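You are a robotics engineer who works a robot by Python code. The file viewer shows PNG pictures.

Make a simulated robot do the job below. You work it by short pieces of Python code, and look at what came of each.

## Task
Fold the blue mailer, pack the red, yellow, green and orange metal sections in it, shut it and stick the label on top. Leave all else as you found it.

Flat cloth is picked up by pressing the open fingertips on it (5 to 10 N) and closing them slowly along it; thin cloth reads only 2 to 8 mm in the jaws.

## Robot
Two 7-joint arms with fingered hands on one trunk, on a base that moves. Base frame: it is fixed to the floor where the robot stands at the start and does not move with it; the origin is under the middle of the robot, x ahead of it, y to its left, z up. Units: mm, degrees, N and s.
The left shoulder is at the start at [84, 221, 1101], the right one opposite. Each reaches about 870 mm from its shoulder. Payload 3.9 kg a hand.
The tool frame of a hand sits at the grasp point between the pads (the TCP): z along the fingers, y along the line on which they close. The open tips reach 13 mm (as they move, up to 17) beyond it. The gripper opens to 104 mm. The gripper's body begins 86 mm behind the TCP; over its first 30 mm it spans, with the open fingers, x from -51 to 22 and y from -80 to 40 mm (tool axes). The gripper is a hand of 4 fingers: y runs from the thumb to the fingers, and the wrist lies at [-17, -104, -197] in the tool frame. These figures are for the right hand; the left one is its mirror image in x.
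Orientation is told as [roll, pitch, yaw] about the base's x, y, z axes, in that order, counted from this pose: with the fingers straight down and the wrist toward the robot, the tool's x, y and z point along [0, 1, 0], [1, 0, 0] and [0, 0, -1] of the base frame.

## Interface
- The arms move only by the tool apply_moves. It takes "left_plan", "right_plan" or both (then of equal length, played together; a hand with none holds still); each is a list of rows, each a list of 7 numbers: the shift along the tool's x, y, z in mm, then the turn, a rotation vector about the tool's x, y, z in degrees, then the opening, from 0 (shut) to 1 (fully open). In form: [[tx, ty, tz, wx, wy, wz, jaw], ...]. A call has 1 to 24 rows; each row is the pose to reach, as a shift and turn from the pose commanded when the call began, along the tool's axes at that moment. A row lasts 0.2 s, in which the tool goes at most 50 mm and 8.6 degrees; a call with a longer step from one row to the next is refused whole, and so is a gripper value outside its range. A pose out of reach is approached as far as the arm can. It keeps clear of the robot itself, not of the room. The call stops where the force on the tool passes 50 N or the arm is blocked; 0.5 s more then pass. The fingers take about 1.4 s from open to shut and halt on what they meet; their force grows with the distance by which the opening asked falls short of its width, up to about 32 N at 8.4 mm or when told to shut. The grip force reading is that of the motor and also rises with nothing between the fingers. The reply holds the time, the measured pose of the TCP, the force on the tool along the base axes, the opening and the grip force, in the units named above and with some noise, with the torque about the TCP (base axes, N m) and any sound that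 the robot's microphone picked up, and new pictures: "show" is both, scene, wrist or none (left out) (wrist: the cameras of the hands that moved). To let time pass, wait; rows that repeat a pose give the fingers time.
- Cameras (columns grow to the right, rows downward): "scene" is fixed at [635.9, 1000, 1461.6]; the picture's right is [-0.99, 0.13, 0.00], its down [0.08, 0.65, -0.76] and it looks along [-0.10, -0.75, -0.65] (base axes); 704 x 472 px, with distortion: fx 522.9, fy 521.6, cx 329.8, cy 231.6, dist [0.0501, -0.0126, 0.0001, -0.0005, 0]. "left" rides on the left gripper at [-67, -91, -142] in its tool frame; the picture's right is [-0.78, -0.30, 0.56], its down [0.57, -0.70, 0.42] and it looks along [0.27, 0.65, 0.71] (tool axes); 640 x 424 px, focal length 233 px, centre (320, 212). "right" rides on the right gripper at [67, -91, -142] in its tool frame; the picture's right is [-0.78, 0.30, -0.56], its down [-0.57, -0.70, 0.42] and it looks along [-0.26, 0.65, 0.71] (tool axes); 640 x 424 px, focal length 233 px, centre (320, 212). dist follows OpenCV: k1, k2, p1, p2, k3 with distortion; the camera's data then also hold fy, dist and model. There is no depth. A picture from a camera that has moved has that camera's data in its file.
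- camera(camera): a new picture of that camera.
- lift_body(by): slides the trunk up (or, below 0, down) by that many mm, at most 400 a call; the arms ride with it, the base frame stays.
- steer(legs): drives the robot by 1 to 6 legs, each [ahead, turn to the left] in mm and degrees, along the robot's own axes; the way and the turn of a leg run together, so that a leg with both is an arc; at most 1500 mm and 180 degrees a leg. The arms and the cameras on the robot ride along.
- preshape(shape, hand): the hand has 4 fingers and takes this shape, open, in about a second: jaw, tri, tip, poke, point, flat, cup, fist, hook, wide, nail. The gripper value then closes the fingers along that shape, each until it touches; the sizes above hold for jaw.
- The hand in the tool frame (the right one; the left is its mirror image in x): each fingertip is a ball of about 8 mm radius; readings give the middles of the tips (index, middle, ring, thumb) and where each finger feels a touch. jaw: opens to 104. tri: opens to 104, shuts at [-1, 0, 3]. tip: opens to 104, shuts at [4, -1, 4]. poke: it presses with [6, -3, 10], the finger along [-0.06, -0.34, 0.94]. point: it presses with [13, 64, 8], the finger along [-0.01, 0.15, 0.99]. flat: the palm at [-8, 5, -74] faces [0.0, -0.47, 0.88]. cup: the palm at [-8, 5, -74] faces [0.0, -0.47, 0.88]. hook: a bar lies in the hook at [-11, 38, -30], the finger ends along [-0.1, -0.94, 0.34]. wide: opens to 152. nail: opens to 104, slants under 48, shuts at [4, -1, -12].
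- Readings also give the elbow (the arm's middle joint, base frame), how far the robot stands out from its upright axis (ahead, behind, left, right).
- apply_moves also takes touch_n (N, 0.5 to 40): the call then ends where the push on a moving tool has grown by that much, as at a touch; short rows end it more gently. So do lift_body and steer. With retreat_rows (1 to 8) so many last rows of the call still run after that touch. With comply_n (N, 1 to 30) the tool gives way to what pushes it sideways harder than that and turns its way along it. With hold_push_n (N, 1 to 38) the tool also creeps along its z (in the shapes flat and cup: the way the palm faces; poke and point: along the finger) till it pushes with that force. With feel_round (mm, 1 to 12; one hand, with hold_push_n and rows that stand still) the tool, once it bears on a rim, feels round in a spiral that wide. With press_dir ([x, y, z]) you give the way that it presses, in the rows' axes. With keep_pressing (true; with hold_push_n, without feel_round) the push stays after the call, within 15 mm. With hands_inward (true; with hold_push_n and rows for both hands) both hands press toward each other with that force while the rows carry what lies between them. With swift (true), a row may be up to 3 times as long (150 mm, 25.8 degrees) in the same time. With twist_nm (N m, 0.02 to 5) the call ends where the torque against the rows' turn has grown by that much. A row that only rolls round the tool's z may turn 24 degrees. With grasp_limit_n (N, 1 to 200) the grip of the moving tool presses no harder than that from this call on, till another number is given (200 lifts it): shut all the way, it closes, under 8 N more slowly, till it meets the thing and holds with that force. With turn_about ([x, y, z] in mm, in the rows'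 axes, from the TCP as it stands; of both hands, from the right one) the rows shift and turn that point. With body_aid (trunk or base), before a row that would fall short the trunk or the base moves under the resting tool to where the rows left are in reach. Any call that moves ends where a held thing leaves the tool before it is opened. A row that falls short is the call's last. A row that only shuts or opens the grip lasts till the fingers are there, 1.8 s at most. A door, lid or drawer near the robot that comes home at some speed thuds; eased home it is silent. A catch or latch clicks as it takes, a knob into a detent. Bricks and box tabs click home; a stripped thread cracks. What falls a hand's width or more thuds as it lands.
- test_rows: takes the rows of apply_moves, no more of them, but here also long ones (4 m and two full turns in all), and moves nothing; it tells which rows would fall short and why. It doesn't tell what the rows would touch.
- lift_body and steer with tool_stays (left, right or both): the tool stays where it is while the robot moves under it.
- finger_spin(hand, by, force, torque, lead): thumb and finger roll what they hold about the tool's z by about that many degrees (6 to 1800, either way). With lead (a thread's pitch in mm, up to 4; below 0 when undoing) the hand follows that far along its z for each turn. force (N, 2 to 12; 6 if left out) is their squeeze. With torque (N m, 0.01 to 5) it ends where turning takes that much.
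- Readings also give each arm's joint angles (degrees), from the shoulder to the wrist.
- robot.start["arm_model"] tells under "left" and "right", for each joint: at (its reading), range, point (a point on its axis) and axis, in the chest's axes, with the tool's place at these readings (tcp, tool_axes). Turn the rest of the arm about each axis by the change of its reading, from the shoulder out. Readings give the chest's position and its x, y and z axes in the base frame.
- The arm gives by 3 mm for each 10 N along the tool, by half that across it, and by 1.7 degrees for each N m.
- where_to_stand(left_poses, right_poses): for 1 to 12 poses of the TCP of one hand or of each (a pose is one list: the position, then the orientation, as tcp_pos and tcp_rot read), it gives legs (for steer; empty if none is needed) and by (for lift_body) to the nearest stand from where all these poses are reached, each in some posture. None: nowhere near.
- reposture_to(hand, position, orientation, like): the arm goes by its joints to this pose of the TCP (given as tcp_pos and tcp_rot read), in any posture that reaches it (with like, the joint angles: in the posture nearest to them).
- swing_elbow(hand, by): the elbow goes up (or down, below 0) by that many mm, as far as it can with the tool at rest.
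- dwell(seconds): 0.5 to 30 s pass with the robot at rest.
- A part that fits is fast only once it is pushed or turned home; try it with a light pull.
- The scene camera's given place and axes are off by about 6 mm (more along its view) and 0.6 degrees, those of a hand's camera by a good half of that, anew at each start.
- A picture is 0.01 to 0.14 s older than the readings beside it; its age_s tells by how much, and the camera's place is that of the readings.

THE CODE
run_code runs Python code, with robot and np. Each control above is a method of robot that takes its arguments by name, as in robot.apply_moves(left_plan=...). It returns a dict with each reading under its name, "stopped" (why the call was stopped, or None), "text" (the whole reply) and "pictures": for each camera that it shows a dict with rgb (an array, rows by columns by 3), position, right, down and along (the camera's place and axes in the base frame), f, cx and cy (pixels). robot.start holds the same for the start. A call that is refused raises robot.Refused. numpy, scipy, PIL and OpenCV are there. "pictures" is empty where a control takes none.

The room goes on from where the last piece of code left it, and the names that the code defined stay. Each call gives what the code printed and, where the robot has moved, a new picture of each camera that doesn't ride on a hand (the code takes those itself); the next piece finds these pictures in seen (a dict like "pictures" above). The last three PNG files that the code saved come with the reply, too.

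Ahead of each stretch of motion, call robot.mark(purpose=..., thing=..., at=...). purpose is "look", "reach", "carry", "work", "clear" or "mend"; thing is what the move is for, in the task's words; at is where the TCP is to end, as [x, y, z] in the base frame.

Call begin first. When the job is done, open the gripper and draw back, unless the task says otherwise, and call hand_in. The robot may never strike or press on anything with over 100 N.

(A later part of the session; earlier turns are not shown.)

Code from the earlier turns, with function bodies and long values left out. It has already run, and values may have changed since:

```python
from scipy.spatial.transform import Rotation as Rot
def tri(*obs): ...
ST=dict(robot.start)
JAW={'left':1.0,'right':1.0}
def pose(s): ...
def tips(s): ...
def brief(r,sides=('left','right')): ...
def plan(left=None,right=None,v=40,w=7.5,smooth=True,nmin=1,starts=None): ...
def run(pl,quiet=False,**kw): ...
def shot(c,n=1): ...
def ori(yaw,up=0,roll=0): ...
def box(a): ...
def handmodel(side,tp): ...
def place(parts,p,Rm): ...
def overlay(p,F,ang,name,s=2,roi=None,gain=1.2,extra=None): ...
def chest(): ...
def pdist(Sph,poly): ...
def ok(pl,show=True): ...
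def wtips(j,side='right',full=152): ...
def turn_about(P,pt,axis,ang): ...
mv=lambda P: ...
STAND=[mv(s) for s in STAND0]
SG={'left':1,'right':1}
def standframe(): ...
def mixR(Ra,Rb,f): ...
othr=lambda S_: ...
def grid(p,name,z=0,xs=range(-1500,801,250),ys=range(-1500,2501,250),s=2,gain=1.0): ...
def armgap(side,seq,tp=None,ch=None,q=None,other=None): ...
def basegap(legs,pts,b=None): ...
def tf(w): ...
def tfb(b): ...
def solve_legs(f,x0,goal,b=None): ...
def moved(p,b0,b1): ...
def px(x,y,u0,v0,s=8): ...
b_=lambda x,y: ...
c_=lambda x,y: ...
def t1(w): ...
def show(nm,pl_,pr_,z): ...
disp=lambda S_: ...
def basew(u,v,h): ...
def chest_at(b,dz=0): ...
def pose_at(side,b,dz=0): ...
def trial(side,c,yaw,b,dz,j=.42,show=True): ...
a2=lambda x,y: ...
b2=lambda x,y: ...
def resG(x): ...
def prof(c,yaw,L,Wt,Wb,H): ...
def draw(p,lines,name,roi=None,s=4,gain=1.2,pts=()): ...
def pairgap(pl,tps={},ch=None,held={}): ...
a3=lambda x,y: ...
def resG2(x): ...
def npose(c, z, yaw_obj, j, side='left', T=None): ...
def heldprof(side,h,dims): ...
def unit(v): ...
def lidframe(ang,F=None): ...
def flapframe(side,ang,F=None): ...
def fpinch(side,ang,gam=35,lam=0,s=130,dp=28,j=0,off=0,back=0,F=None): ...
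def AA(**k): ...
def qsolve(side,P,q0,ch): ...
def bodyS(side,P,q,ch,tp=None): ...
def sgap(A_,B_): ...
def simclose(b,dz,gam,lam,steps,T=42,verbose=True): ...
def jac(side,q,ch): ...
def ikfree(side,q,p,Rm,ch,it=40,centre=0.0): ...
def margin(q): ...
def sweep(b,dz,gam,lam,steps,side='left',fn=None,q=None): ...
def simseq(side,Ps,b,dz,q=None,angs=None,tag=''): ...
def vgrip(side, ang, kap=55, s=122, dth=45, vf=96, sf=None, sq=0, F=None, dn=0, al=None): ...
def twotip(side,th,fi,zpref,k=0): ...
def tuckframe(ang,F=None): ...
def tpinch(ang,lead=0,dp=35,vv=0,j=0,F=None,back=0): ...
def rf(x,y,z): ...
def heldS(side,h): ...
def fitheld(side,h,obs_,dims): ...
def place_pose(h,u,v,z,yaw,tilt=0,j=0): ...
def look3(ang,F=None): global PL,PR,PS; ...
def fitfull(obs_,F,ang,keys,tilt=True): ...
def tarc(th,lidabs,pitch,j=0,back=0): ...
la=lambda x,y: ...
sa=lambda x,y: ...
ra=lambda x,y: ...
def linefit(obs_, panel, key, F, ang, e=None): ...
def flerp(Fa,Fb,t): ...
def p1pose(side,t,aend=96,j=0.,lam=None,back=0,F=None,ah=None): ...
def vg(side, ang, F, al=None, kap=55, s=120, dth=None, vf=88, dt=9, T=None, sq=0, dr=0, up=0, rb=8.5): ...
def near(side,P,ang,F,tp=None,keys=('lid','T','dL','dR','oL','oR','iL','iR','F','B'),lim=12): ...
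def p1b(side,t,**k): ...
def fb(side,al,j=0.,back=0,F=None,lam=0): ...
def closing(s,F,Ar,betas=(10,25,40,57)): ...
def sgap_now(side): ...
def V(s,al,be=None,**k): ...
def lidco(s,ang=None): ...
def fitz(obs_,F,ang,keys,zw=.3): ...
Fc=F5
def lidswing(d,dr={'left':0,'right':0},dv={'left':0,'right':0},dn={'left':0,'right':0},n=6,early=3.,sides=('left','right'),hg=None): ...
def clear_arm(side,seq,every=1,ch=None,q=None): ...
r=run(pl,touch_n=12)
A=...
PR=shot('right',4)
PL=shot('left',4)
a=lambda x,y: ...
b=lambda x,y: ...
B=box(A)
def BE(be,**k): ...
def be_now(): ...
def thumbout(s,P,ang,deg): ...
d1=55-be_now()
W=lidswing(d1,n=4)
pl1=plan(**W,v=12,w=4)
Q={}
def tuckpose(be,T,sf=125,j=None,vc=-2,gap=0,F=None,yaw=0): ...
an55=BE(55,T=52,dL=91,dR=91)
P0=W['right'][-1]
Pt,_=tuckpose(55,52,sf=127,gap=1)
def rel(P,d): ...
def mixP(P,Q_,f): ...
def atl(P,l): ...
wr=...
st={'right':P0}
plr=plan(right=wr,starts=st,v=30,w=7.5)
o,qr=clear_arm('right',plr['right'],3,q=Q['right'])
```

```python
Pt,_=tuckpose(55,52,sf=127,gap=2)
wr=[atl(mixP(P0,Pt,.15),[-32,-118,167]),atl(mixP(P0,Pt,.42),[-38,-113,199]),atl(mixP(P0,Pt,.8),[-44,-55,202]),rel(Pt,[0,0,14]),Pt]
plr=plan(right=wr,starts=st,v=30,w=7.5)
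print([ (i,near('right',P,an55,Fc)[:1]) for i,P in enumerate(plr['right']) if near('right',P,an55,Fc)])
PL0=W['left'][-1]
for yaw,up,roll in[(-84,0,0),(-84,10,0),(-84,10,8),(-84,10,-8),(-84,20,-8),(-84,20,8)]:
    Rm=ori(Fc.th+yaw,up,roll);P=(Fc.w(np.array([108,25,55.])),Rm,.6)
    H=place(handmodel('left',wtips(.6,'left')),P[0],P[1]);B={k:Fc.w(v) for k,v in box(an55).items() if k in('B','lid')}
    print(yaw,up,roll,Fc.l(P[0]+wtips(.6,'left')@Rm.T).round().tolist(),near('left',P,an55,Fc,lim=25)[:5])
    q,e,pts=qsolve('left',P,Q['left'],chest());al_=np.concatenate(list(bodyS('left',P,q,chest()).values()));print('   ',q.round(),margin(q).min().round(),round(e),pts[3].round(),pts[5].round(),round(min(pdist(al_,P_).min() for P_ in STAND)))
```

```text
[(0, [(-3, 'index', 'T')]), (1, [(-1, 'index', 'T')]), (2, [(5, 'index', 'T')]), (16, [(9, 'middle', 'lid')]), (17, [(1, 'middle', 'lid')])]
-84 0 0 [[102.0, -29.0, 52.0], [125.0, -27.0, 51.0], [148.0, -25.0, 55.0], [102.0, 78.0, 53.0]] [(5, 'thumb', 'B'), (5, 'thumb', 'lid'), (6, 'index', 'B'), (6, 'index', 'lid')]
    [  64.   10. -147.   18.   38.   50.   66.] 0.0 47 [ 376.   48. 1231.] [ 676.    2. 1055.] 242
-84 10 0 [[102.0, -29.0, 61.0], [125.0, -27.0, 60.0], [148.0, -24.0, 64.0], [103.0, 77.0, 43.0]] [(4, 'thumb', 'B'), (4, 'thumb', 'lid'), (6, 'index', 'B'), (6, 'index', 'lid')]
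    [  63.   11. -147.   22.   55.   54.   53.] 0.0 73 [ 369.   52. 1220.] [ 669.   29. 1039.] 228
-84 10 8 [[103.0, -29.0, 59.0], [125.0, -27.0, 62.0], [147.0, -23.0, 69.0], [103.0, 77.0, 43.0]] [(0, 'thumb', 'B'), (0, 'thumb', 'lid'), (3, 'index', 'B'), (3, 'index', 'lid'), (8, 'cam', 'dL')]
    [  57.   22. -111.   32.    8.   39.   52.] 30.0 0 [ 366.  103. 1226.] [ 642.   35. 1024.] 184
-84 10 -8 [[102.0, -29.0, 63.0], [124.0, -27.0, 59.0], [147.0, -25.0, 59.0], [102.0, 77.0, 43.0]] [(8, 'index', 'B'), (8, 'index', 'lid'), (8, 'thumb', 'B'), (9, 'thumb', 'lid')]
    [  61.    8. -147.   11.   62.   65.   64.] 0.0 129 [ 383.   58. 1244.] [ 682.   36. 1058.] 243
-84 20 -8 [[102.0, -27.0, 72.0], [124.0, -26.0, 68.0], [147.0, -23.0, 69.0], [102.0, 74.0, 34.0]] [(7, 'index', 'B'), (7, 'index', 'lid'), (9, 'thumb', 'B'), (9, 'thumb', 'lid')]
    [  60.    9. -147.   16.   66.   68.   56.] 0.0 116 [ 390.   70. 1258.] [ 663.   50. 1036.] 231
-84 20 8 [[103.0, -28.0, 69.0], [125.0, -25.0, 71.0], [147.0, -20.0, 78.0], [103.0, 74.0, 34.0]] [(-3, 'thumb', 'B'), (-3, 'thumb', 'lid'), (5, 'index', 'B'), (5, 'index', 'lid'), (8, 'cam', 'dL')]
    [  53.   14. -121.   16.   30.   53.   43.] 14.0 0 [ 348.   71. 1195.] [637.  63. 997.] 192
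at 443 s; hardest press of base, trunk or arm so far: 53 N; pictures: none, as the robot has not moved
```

```python
Bw={k:Fc.w(v) for k,v in box(an55).items() if k in('B','lid','dL','oL','T')}
Rs_=[tuckpose(55,52,sf=127)[0],tuckpose(58,103,sf=127)[0]]
RH=np.concatenate([np.concatenate(list(place(handmodel('right',wtips(P[2])),P[0],P[1]).values())) for P in Rs_])
def backstop(yaw,up,roll,j,vi,zi,gap=1.5):
    Rm=ori(Fc.th+yaw,up,roll);T=wtips(j,'left');hm=handmodel('left',T)
    for u in np.arange(125,80,-.5):
        p=Fc.w(np.array([u,vi,zi]))-Rm@T[0];H=place(hm,p,Rm)
        g=min(pdist(np.concatenate(list(H.values())),Bw[k]).min() for k in('B','lid'))-1.5
        if g<=gap: break
    return (p,Rm,j),H
res=[]
for yaw in(-80,-70,-55,-40,-25):
  for up in(0,12):
    for roll in(0,8):
      for j,vi in((.6,-10),(.35,15)):
        P,H=backstop(yaw,up,roll,j,vi,58)
        q,e,pts=qsolve('left',P,np.array([45,30,-90,50,10,20,50.]),chest());S_=np.concatenate(list(bodyS('left',P,q,chest()).values()))
        pg=(np.linalg.norm(S_[:,None,:3]-RH[None,:,:3],axis=2)-S_[:,None,3]-RH[None,:,3]).min()
        print(yaw,up,roll,j,'q',q.round().astype(int).tolist(),'m%d e%d'%(margin(q).min(),e),'pair %d'%pg,'st %d'%min(pdist(S_,P_).min() for P_ in STAND),Fc.l(P[0]+wtips(j,'left')@P[1].T)[[0,3]].round().tolist(),near('left',P,an55,Fc,lim=16)[:4])
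```

```text
-80 0 0 0.6 q [63, 19, -124, 26, 5, 44, 72] m23 e0 pair 80 st 203 [[105.0, -10.0, 58.0], [98.0, 97.0, 59.0]] [(1, 'thumb', 'B'), (1, 'thumb', 'lid'), (9, 'index', 'B'), (9, 'index', 'lid')]
-80 0 0 0.35 q [63, 21, -123, 29, 4, 43, 72] m23 e0 pair 83 st 197 [[102.0, 15.0, 58.0], [99.0, 85.0, 59.0]] [(1, 'thumb', 'B'), (1, 'thumb', 'lid'), (6, 'index', 'B'), (6, 'index', 'lid')]
-80 0 8 0.6 q [65, 27, -118, 44, 1, 28, 65] m29 e0 pair 74 st 190 [[108.0, -10.0, 58.0], [100.0, 97.0, 60.0]] [(1, 'thumb', 'B'), (1, 'thumb', 'lid'), (9, 'index', 'B'), (9, 'index', 'lid')]
-80 0 8 0.35 q [65, 29, -118, 46, 1, 28, 65] m29 e0 pair 74 st 185 [[104.0, 15.0, 58.0], [101.0, 84.0, 60.0]] [(1, 'thumb', 'B'), (1, 'thumb', 'lid'), (6, 'index', 'B'), (6, 'index', 'lid')]
-80 12 0 0.6 q [61, 13, -147, 21, 55, 53, 52] m0 e46 pair 81 st 207 [[107.0, -10.0, 58.0], [100.0, 95.0, 37.0]] [(1, 'thumb', 'B'), (1, 'thumb', 'lid'), (10, 'index', 'B'), (10, 'index', 'lid')]
-80 12 0 0.35 q [60, 14, -147, 19, 50, 54, 54] m0 e15 pair 87 st 196 [[104.0, 15.0, 58.0], [102.0, 83.0, 45.0]] [(1, 'thumb', 'B'), (1, 'thumb', 'lid'), (8, 'index', 'B'), (8, 'index', 'lid')]
-80 12 8 0.6 q [54, 23, -106, 31, 7, 39, 51] m29 e0 pair 85 st 168 [[113.0, -10.0, 58.0], [106.0, 95.0, 38.0]] [(1, 'thumb', 'B'), (1, 'thumb', 'lid'), (11, 'thumb', 'dL'), (12, 'cam', 'dL')]
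-80 12 8 0.35 q [55, 26, -105, 36, 5, 38, 51] m33 e0 pair 82 st 159 [[109.0, 15.0, 58.0], [106.0, 83.0, 46.0]] [(1, 'thumb', 'B'), (1, 'thumb', 'lid'), (10, 'index', 'B'), (10, 'index', 'lid')]
-70 0 0 0.6 q [65, 23, -123, 35, 7, 33, 77] m24 e0 pair 64 st 199 [[123.0, -10.0, 58.0], [97.0, 94.0, 59.0]] [(1, 'thumb', 'B'), (1, 'thumb', 'lid')]
-70 0 0 0.35 q [65, 25, -122, 39, 6, 31, 77] m24 e0 pair 70 st 192 [[114.0, 15.0, 58.0], [99.0, 83.0, 59.0]] [(1, 'thumb', 'B'), (1, 'thumb', 'lid')]
-70 0 8 0.6 q [66, 29, -119, 49, 5, 18, 70] m28 e0 pair 56 st 192 [[125.0, -10.0, 58.0], [99.0, 94.0, 60.0]] [(1, 'thumb', 'B'), (1, 'thumb', 'lid')]
-70 0 8 0.35 q [66, 30, -118, 51, 5, 18, 70] m28 e0 pair 62 st 186 [[117.0, 15.0, 58.0], [102.0, 83.0, 60.0]] [(1, 'thumb', 'B'), (1, 'thumb', 'lid')]
-70 12 0 0.6 q [55, 20, -110, 25, 11, 40, 62] m23 e0 pair 90 st 176 [[125.0, -10.0, 58.0], [100.0, 92.0, 37.0]] [(1, 'thumb', 'B'), (1, 'thumb', 'lid'), (13, 'cam', 'dL'), (13, 'cam', 'lid')]
-70 12 0 0.35 q [55, 24, -108, 31, 10, 38, 62] m29 e0 pair 96 st 166 [[118.0, 15.0, 58.0], [104.0, 82.0, 45.0]] [(1, 'thumb', 'B'), (1, 'thumb', 'lid'), (12, 'thumb', 'dL')]
-70 12 8 0.6 q [53, 29, -100, 45, 7, 24, 53] m42 e0 pair 81 st 158 [[125.0, -10.0, 58.0], [100.0, 93.0, 38.0]] [(-7, 'cam', 'dL'), (-7, 'cam', 'lid'), (-5, 'thumb', 'B'), (-5, 'thumb', 'lid')]
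-70 12 8 0.35 q [53, 30, -100, 45, 7, 25, 53] m42 e0 pair 88 st 155 [[124.0, 15.0, 58.0], [110.0, 82.0, 46.0]] [(1, 'cam', 'dL'), (1, 'cam', 'lid'), (2, 'thumb', 'B'), (2, 'thumb', 'lid')]
-55 0 0 0.6 q [68, 30, -121, 56, 13, 11, 80] m25 e0 pair 32 st 195 [[125.0, -10.0, 58.0], [73.0, 84.0, 59.0]] [(-10, 'thumb', 'lid'), (0, 'thumb', 'B')]
-55 0 0 0.35 q [67, 30, -122, 53, 13, 14, 81] m25 e0 pair 40 st 193 [[125.0, 15.0, 58.0], [93.0, 77.0, 59.0]] [(-5, 'thumb', 'B'), (-5, 'thumb', 'lid')]
-55 0 8 0.6 q [66, 33, -116, 65, 14, -2, 70] m30 e0 pair 22 st 194 [[125.0, -10.0, 58.0], [73.0, 84.0, 60.0]] [(-10, 'thumb', 'lid'), (2, 'thumb', 'B'), (9, 'cam', 'T'), (9, 'cam', 'lid')]
-55 0 8 0.35 q [66, 33, -117, 62, 14, 1, 72] m29 e0 pair 30 st 193 [[125.0, 15.0, 58.0], [93.0, 77.0, 60.0]] [(-7, 'thumb', 'B'), (-7, 'thumb', 'lid'), (14, 'cam', 'lid')]
-55 12 0 0.6 q [51, 33, -97, 55, 11, 13, 60] m50 e0 pair 56 st 154 [[125.0, -10.0, 58.0], [74.0, 82.0, 37.0]] [(-12, 'thumb', 'lid'), (-11, 'cam', 'lid'), (-4, 'cam', 'dL'), (-1, 'thumb', 'B')]
-55 12 0 0.35 q [52, 33, -98, 53, 11, 15, 61] m49 e0 pair 65 st 152 [[125.0, 15.0, 58.0], [94.0, 76.0, 45.0]] [(-11, 'thumb', 'B'), (-11, 'thumb', 'lid'), (-2, 'cam', 'lid'), (-1, 'cam', 'dL')]
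-55 12 8 0.6 q [45, 35, -87, 62, 6, 1, 51] m57 e0 pair 45 st 153 [[125.0, -10.0, 58.0], [74.0, 82.0, 38.0]] [(-26, 'cam', 'lid'), (-14, 'thumb', 'lid'), (-13, 'cam', 'T'), (0, 'thumb', 'B')]
-55 12 8 0.35 q [46, 35, -88, 61, 7, 3, 52] m58 e0 pair 52 st 150 [[125.0, 15.0, 58.0], [94.0, 76.0, 46.0]] [(-18, 'cam', 'lid'), (-11, 'thumb', 'B'), (-10, 'thumb', 'lid'), (-6, 'cam', 'T')]
-40 0 0 0.6 q [64, 35, -111, 70, 23, -10, 73] m36 e0 pair 0 st 193 [[125.0, -10.0, 58.0], [50.0, 67.0, 59.0]] [(-11, 'thumb', 'lid')]
-40 0 0 0.35 q [65, 34, -114, 66, 24, -6, 76] m32 e0 pair 8 st 194 [[125.0, 15.0, 58.0], [78.0, 67.0, 59.0]] [(-10, 'thumb', 'lid'), (-4, 'thumb', 'B')]
-40 0 8 0.6 q [58, 35, -102, 73, 19, -23, 65] m45 e0 pair -18 st 190 [[125.0, -10.0, 58.0], [50.0, 67.0, 60.0]] [(-10, 'thumb', 'lid'), (1, 'cam', 'T'), (1, 'cam', 'lid')]
-40 0 8 0.35 q [60, 35, -105, 70, 20, -19, 66] m42 e0 pair -6 st 190 [[125.0, 15.0, 58.0], [78.0, 66.0, 60.0]] [(-10, 'thumb', 'lid'), (-4, 'thumb', 'B'), (8, 'cam', 'T'), (8, 'cam', 'lid')]
-40 12 0 0.6 q [38, 34, -78, 67, 8, -9, 55] m57 e0 pair 18 st 162 [[125.0, -10.0, 58.0], [52.0, 66.0, 37.0]] [(-24, 'cam', 'lid'), (-23, 'cam', 'T'), (-14, 'thumb', 'lid')]
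-40 12 0 0.35 q [41, 35, -80, 65, 9, -7, 56] m57 e0 pair 26 st 156 [[125.0, 15.0, 58.0], [79.0, 66.0, 45.0]] [(-13, 'cam', 'lid'), (-12, 'thumb', 'lid'), (-10, 'cam', 'T'), (-6, 'thumb', 'B')]
-40 12 8 0.6 q [32, 31, -69, 70, -2, -18, 50] m54 e0 pair 13 st 176 [[125.0, -10.0, 58.0], [52.0, 66.0, 38.0]] [(-21, 'cam', 'T'), (-16, 'thumb', 'lid'), (-15, 'cam', 'lid'), (9, 'palm', 'lid')]
-40 12 8 0.35 q [34, 32, -71, 68, 0, -16, 51] m55 e0 pair 15 st 169 [[125.0, 15.0, 58.0], [79.0, 66.0, 46.0]] [(-26, 'cam', 'lid'), (-20, 'cam', 'T'), (-14, 'thumb', 'lid'), (-5, 'thumb', 'B')]
-25 0 0 0.6 q [49, 34, -90, 75, 20, -31, 69] m57 e0 pair -22 st 182 [[125.0, -10.0, 58.0], [33.0, 45.0, 59.0]] [(-11, 'thumb', 'lid'), (11, 'cam', 'T'), (11, 'cam', 'lid')]
-25 0 0 0.35 q [52, 35, -93, 72, 23, -27, 70] m54 e0 pair -20 st 182 [[125.0, 15.0, 58.0], [67.0, 53.0, 59.0]] [(-11, 'thumb', 'lid'), (8, 'thumb', 'B')]
-25 0 8 0.6 q [46, 31, -85, 75, 14, -41, 65] m54 e0 pair -25 st 188 [[125.0, -10.0, 58.0], [33.0, 45.0, 60.0]] [(-12, 'thumb', 'lid'), (-1, 'cam', 'T'), (-1, 'cam', 'lid')]
-25 0 8 0.35 q [49, 32, -88, 73, 16, -37, 65] m55 e0 pair -23 st 186 [[125.0, 15.0, 58.0], [67.0, 53.0, 60.0]] [(-11, 'thumb', 'lid'), (8, 'cam', 'T'), (8, 'cam', 'lid'), (8, 'thumb', 'B')]
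-25 12 0 0.6 q [25, 25, -59, 71, -6, -25, 56] m48 e0 pair -3 st 199 [[125.0, -10.0, 58.0], [35.0, 45.0, 37.0]] [(-23, 'cam', 'T'), (-18, 'cam', 'lid'), (-14, 'thumb', 'lid'), (0, 'wrist', 'T')]
-25 12 0 0.35 q [27, 28, -61, 70, -2, -24, 56] m50 e0 pair -10 st 188 [[125.0, 15.0, 58.0], [68.0, 52.0, 45.0]] [(-18, 'cam', 'T'), (-18, 'cam', 'lid'), (-14, 'thumb', 'lid'), (6, 'thumb', 'B')]
-25 12 8 0.6 q [22, 21, -56, 71, -16, -32, 55] m44 e0 pair -10 st 217 [[125.0, -10.0, 58.0], [34.0, 45.0, 38.0]] [(-23, 'cam', 'T'), (-16, 'thumb', 'lid'), (-9, 'cam', 'lid'), (-4, 'wrist', 'T')]
-25 12 8 0.35 q [25, 23, -57, 69, -12, -30, 55] m46 e0 pair -9 st 205 [[125.0, 15.0, 58.0], [67.0, 52.0, 46.0]] [(-24, 'cam', 'lid'), (-22, 'cam', 'T'), (-14, 'thumb', 'lid'), (6, 'thumb', 'B')]
at 443 s; hardest press of base, trunk or arm so far: 53 N; pictures: none, as the robot has not moved
```

```python
full={'left':pl1['left']+[pl1['left'][-1]]*(len(plr['right'])-1),'right':pl1['right']+plr['right'][1:]}
print(len(full['left']),pairgap(full))
assert ok(full)
robot.mark(purpose='work',thing='lid of the blue mailer',at=pl1['right'][-1][0].tolist())
r=run(pl1,touch_n=14);assert not r['stopped']
A=BE(55,dL=91,dR=91,T=50)
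for s in('left','right'): lidco(s,A)
PR=shot('right',4);PS=shot('scene',4);PL=shot('left',4)
overlay(PL,Fc,A,'l.png',3,(260,130,640,424),gain=2.0);overlay(PR,Fc,A,'r.png',3,(0,130,380,424),gain=2.4);overlay(PS,Fc,A,'s.png',6,(230,0,400,175))
```

```text
25 [160, 160, 160, 159, 159, 159, 159, 160, 161, 164, 166, 166, 167, 167, 166, 164, 157, 148, 138, 127, 115, 95, 77, 75, 76]
t 444.6 stopped: None
  left [520.1, -19.1, 941.7] [33.3, -57.1, -96.4] F [-0.4, -0.5, 1.8] M [-0.03, 0.03, 0.01] w 52.3 gf 0.0 elb [213.9, 257.0, 1192.2] q [22.0, 51.8, -75.5, 71.1, 17.7, 67.8, 6.9]
  right [533.5, -242.8, 942.6] [-32.8, -56.6, 102.2] F [0.3, 0.7, -0.1] M [0.05, -0.01, 0.0] w 52.4 gf 0.1 elb [205.4, -542.8, 1134.6] q [9.2, 35.6, -46.0, 65.8, -16.4, 64.7, 24.3]
  * left_touch : [[-9.8, 28.8, 6.5], None, None, None]
  * left joints allow a turn about the tool's z of : [200.0, -90.0]
  * right joints allow a turn about the tool's z of : [130.0, -200.0]
  * hardest press of base, trunk or arm so far : 53 N
  * stops so far : 1
left tips [[167.1, 88.2, -0.8], [155.2, 94.7, 14.7], [145.2, 103.6, 32.2], [123.8, 128.2, -37.4]] touch [[162.5, 88.8, -4.9], None, None, None]
right tips [[165.8, -87.4, -0.3], [154.3, -93.2, 16.8], [144.7, -103.4, 33.6], [123.7, -128.7, -36.1]] touch []
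at 445 s; hardest press of base, trunk or arm so far: 53 N; pictures: scene, l.png, r.png, s.png
```

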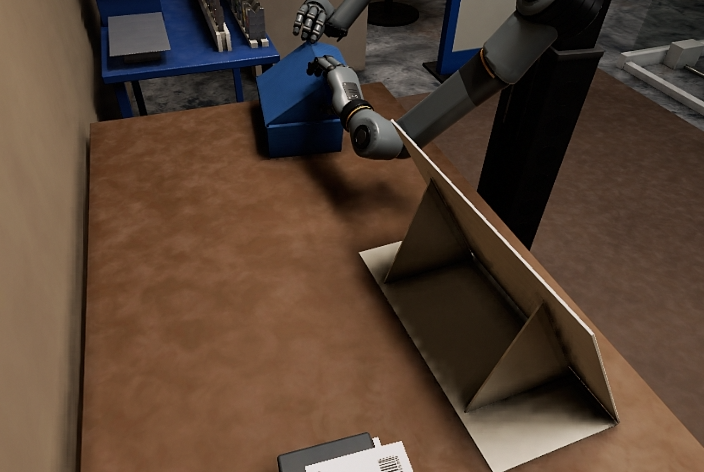

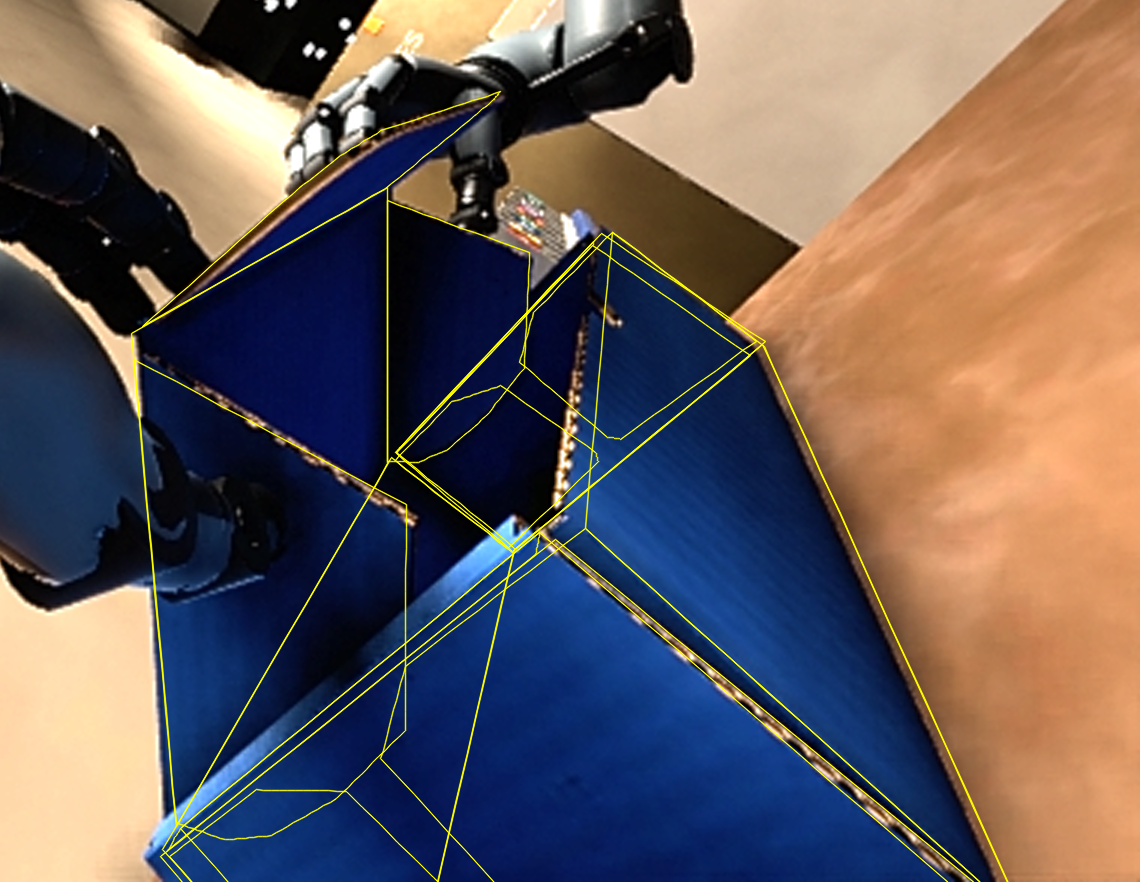

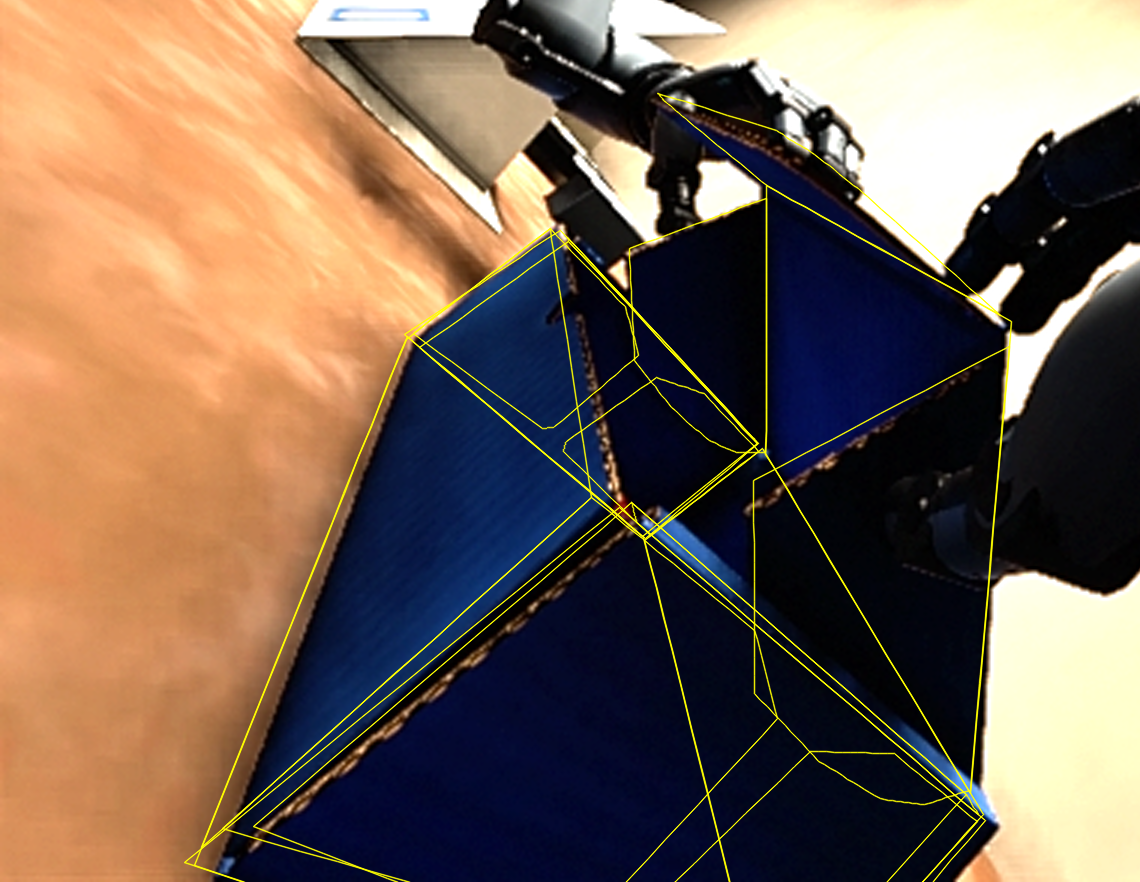

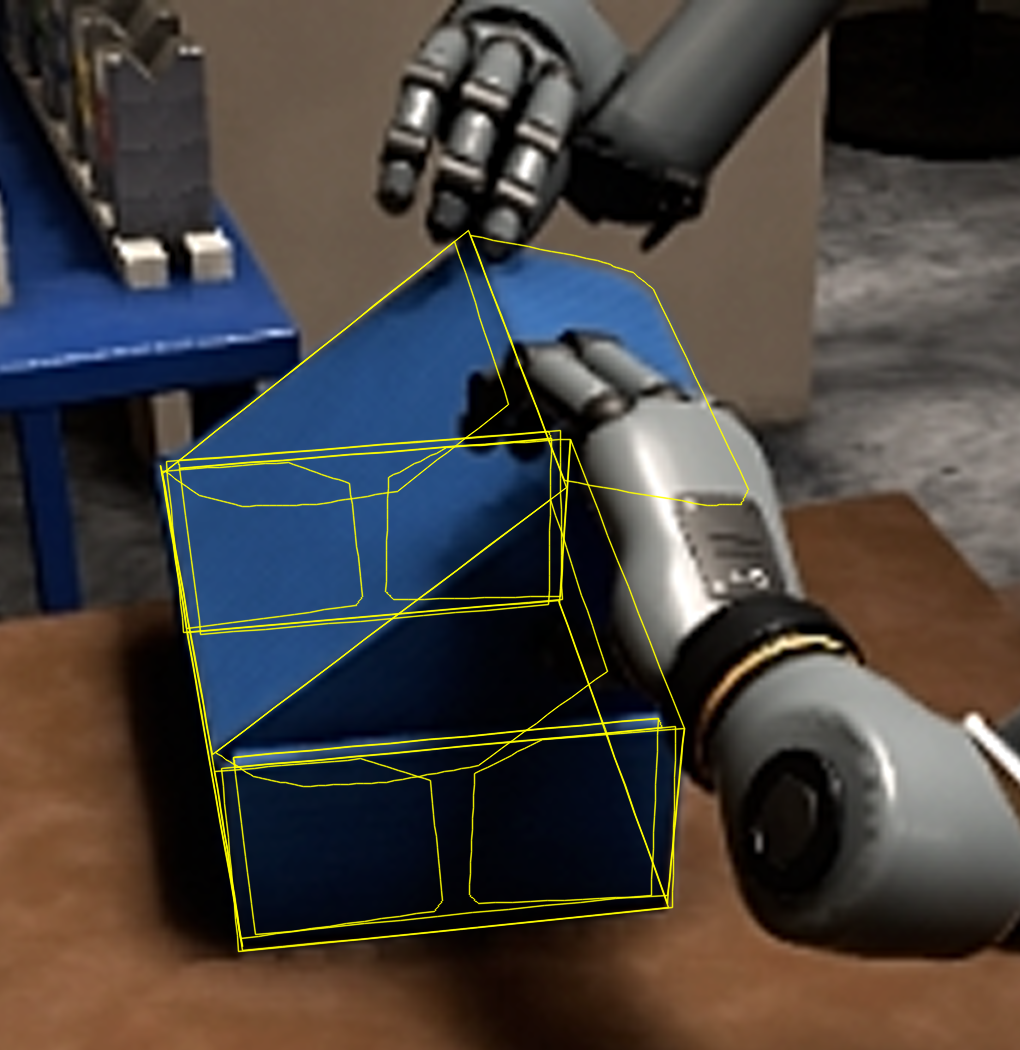

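```python
A=BE(56,dL=91,dR=91,T=51,F=86.5)
P0=(*pose('right'),JAW['right']);Pt,_=tuckpose(56,51,sf=127,gap=1.5)
wr=[atl(mixP(P0,Pt,.15),[-32,-118,167]),atl(mixP(P0,Pt,.42),[-38,-113,199]),atl(mixP(P0,Pt,.8),[-44,-55,202]),rel(Pt,[0,0,14]),Pt]
plr=plan(right=wr,v=30,w=7.5)
print([(i,near('right',P,A,Fc)[:1]) for i,P in enumerate(plr['right']) if near('right',P,A,Fc)]);assert ok(plr)
robot.mark(purpose='reach',thing='tuck flap of the blue mailer',at=Pt[0].tolist())
r=run(plr);assert not r['stopped']
print('err',Fc.l(pose('right')[0])-Fc.l(Pt[0]))
for s in('left','right'): lidco(s,A)
PR=shot('right',4);PS=shot('scene',4);PL=shot('left',4)
overlay(PL,Fc,A,'l.png',3,(260,60,640,424),gain=2.0);overlay(PR,Fc,A,'r.png',2,None,gain=1.4);overlay(PS,Fc,A,'s.png',6,(230,0,400,175))
```

```text
[(0, [(-2, 'index', 'T')]), (1, [(0, 'index', 'T')]), (2, [(7, 'index', 'T')]), (16, [(9, 'index', 'lid')]), (17, [(0, 'thumb', 'T')])]
t 448.5 stopped: None
  right [518.3, -131.8, 958.2] [-0.1, 6.8, 3.2] F [0.6, -1.1, 0.3] M [-0.02, 0.0, -0.03] w 53.3 gf 0.0 elb [268.3, -453.5, 1122.0] q [23.2, 19.4, -61.1, 104.2, 1.4, -85.1, 68.3]
  * left_touch : [[-10.1, 28.6, 6.9], None, None, None]
  * right joints allow a turn about the tool's z of : [50.0, -240.0]
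  * hardest press of base, trunk or arm so far : 53 N
  * stops so far : 1
err [-1.8  1.9 -0.4]
left tips [[166.3, 89.7, 1.1], [154.0, 96.1, 16.4], [143.7, 105.0, 33.7], [123.7, 129.7, -36.4]] touch [[161.6, 90.0, -3.5], None, None, None]
right tips [[129.4, 9.8, 8.6], [128.1, -11.6, 9.0], [130.2, -33.0, 12.8], [190.9, 0.1, -21.3]] touch []
at 449 s; hardest press of base, trunk or arm so far: 53 N; pictures: scene, l.png, r.png, s.png
```

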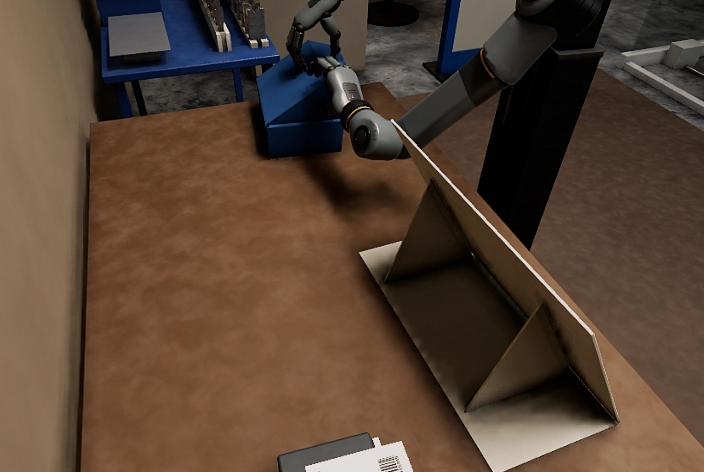

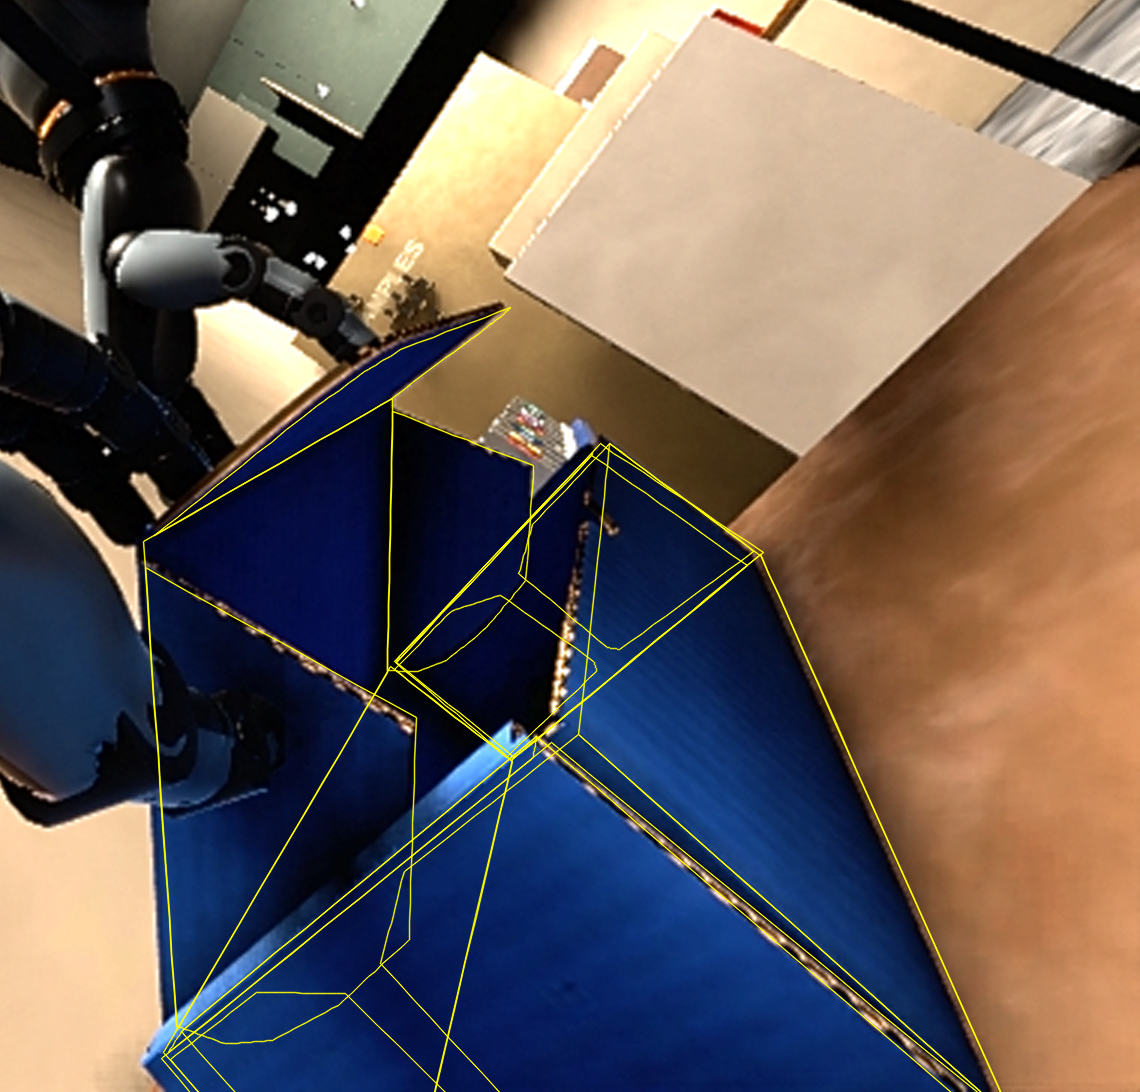

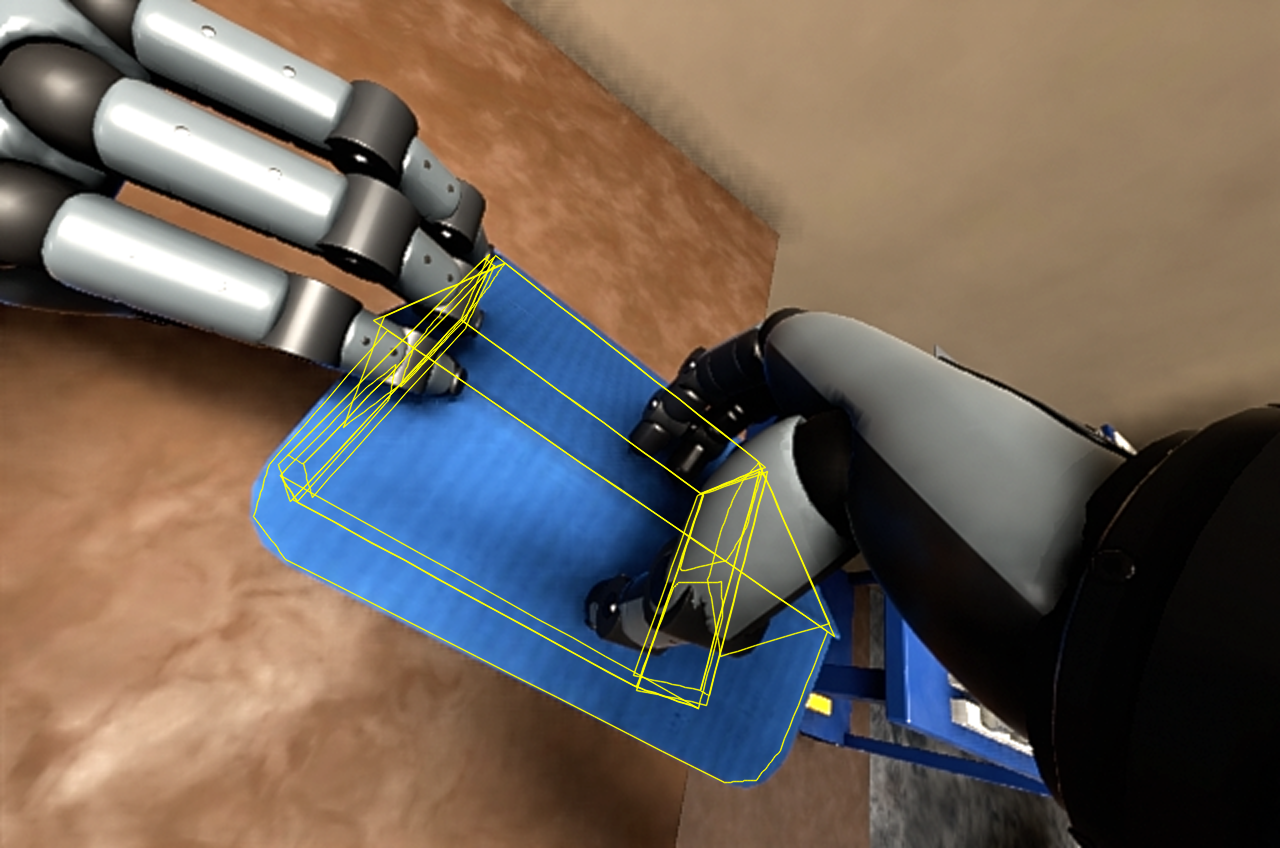

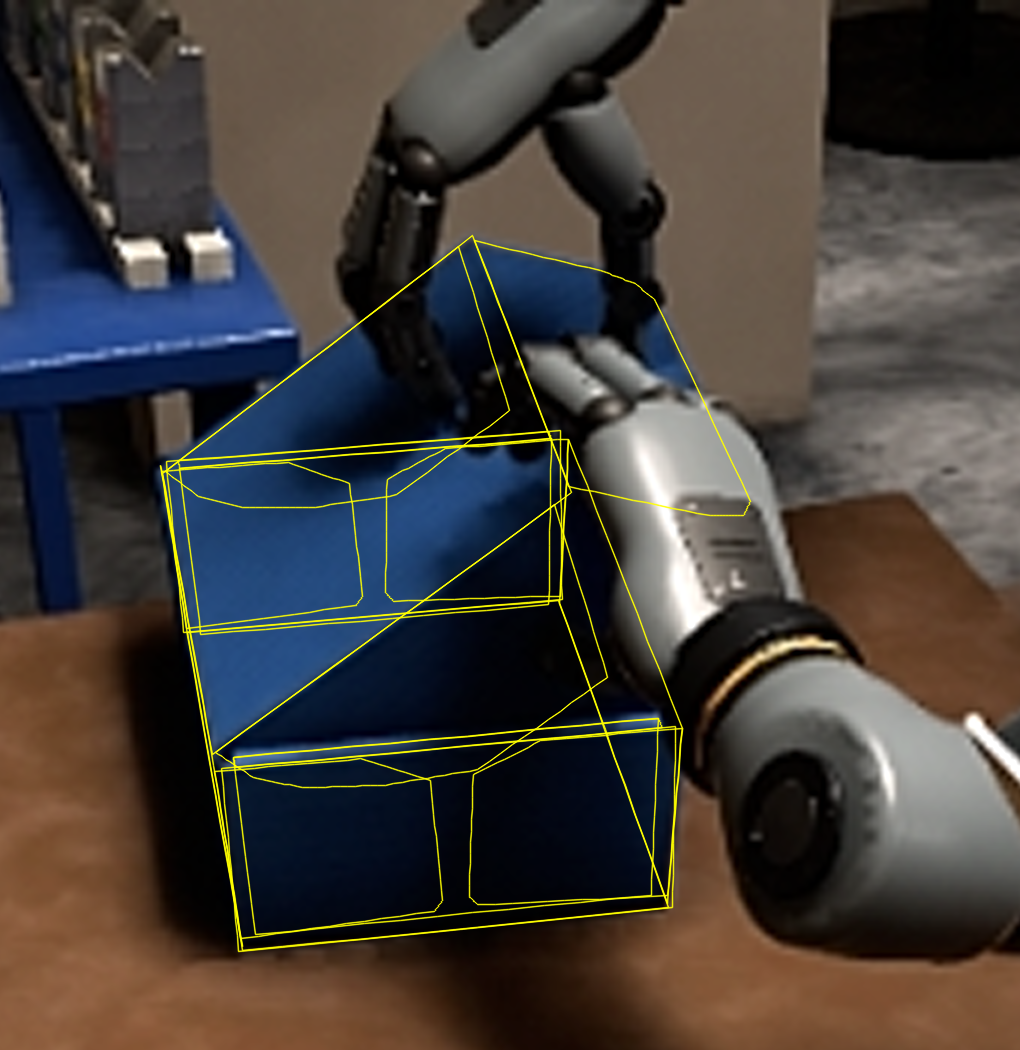

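```python
Bw={k:Fc.w(v) for k,v in box(A).items() if k in('B','lid','dL','oL','T')}
Pb,_=backstop(-85,0,8,.6,-22,58,gap=4)
P0=(*pose('left'),JAW['left']);print(Fc.l(P0[0]).round(),Fc.l(Pb[0]).round(),Fc.l(Pb[0]+wtips(.6,'left')@Pb[1].T).round())
wl=[atl(mixP(P0,Pb,.12),[-26,124,165]),atl(mixP(P0,Pb,.5),[30,122,175]),atl(mixP(P0,Pb,.9),[105,70,130]),rel(Pb,[8,0,22]),Pb]
pll=plan(left=wl,v=32,w=7.5)
print(len(pll['left']))
for i,P in enumerate(pll['left']): print(i,Fc.l(P[0]).round(),near('left',P,A,Fc,lim=16)[:3])
o,ql=clear_arm('left',pll['left'],2);print(o,ql)
Pr=(*pose('right'),JAW['right']);print(pairgap({'left':pll['left'],'right':[Pr]*len(pll['left'])}),ok(pll))
```

```text
[-42. 114. 147.] [109.  32.  63.] [[103. -22.  58.]
 [126. -20.  60.]
 [148. -18.  68.]
 [105.  85.  60.]]
13
0 [-42. 114. 147.] [(-3, 'index', 'T'), (-2, 'index', 'lid'), (7, 'middle', 'lid')]
1 [-36. 119. 155.] [(3, 'index', 'T'), (3, 'index', 'lid'), (14, 'thumb', 'dL')]
2 [-24. 124. 166.] []
3 [ -7. 124. 171.] []
4 [ 12. 123. 174.] []
5 [ 31. 122. 175.] []
6 [ 57. 113. 168.] []
7 [ 81.  97. 155.] []
8 [100.  78. 138.] []
9 [111.  57. 118.] []
10 [116.  35.  96.] []
11 [114.  32.  73.] [(10, 'index', 'B'), (10, 'index', 'lid'), (12, 'thumb', 'B')]
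12 [109.  32.  63.] [(4, 'index', 'B'), (4, 'index', 'lid'), (5, 'thumb', 'B')]
[(0, 76, 82, 48, 0), (2, 72, 124, 58, 0), (4, 76, 136, 59, 0), (6, 92, 137, 55, 0), (8, 150, 116, 40, 0), (10, 199, 80, 30, 0), (12, 199, 47, 29, 0)] [  64.6   24.4 -117.7   39.4   -1.    33.1   64.6]
[72, 73, 71, 62, 56, 54, 54, 57, 65, 66, 68, 71, 70] True
at 449 s; hardest press of base, trunk or arm so far: 53 N; pictures: scene
```

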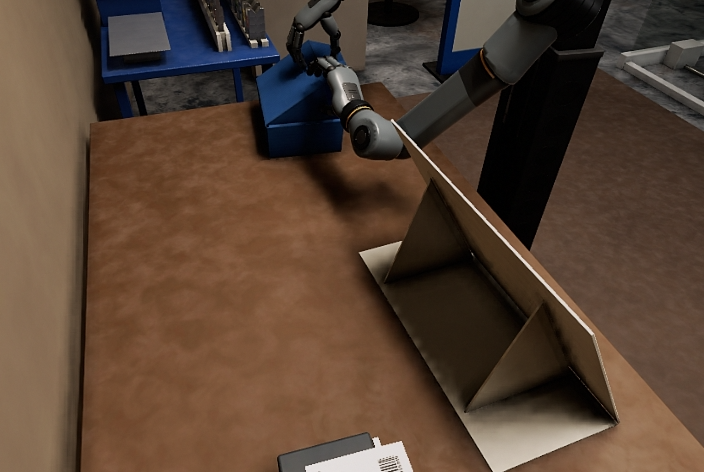

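```python
pll=plan(left=wl,v=26,w=6)
robot.mark(purpose='reach',thing='back wall of the blue mailer',at=Pb[0].tolist())
r=run(pll,quiet=True);brief(r);assert not r['stopped']
print('err',Fc.l(pose('left')[0])-Fc.l(Pb[0]),Fc.l(tips('left')).round(1),ST['chest position'])
lidco('right',A)
PR=shot('right',4);PS=shot('scene',4);PL=shot('left',4)
overlay(PL,Fc,A,'l.png',2,None,gain=1.4);overlay(PR,Fc,A,'r.png',2,None,gain=1.4);overlay(PS,Fc,A,'s.png',6,(230,0,400,175))
```

```text
t 451.9 stopped: None
  left [674.2, -90.3, 855.8] [7.9, 0.0, -81.9] F [0.5, 0.6, 0.0] M [0.02, 0.02, 0.0] w 89.6 gf 0.1 elb [386.0, 104.8, 1249.2] q [63.5, 23.8, -116.6, 37.5, -2.3, 34.0, 64.7]
  right [519.4, -132.0, 958.9] [-0.2, 6.5, 3.2] F [1.1, -0.4, 1.0] M [0.01, -0.08, -0.01] w 52.9 gf 0.0 elb [268.3, -453.5, 1122.0] q [23.2, 19.5, -61.1, 104.4, 1.2, -85.1, 68.3]
  * right_touch : [None, [-11.3, 33.7, 13.1], None, None]
  * left joints allow a turn about the tool's z of : [10.0, -70.0]
  * hardest press of base, trunk or arm so far : 53 N
  * stops so far : 1
err [-0.9  0.9 -0. ] [[101.9 -21.2  57.9]
 [124.8 -19.5  60.1]
 [146.2 -16.7  67.9]
 [103.6  86.2  59.8]] [52.9, -176.9, 1377.5]
right tips [[128.9, 9.5, 9.9], [128.1, -10.4, 10.3], [129.8, -33.3, 14.2], [190.3, -0.2, -20.3]] touch [None, [124.4, -11.6, 2.1], None, None]
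at 452 s; hardest press of base, trunk or arm so far: 53 N; pictures: scene, l.png, r.png, s.png
```

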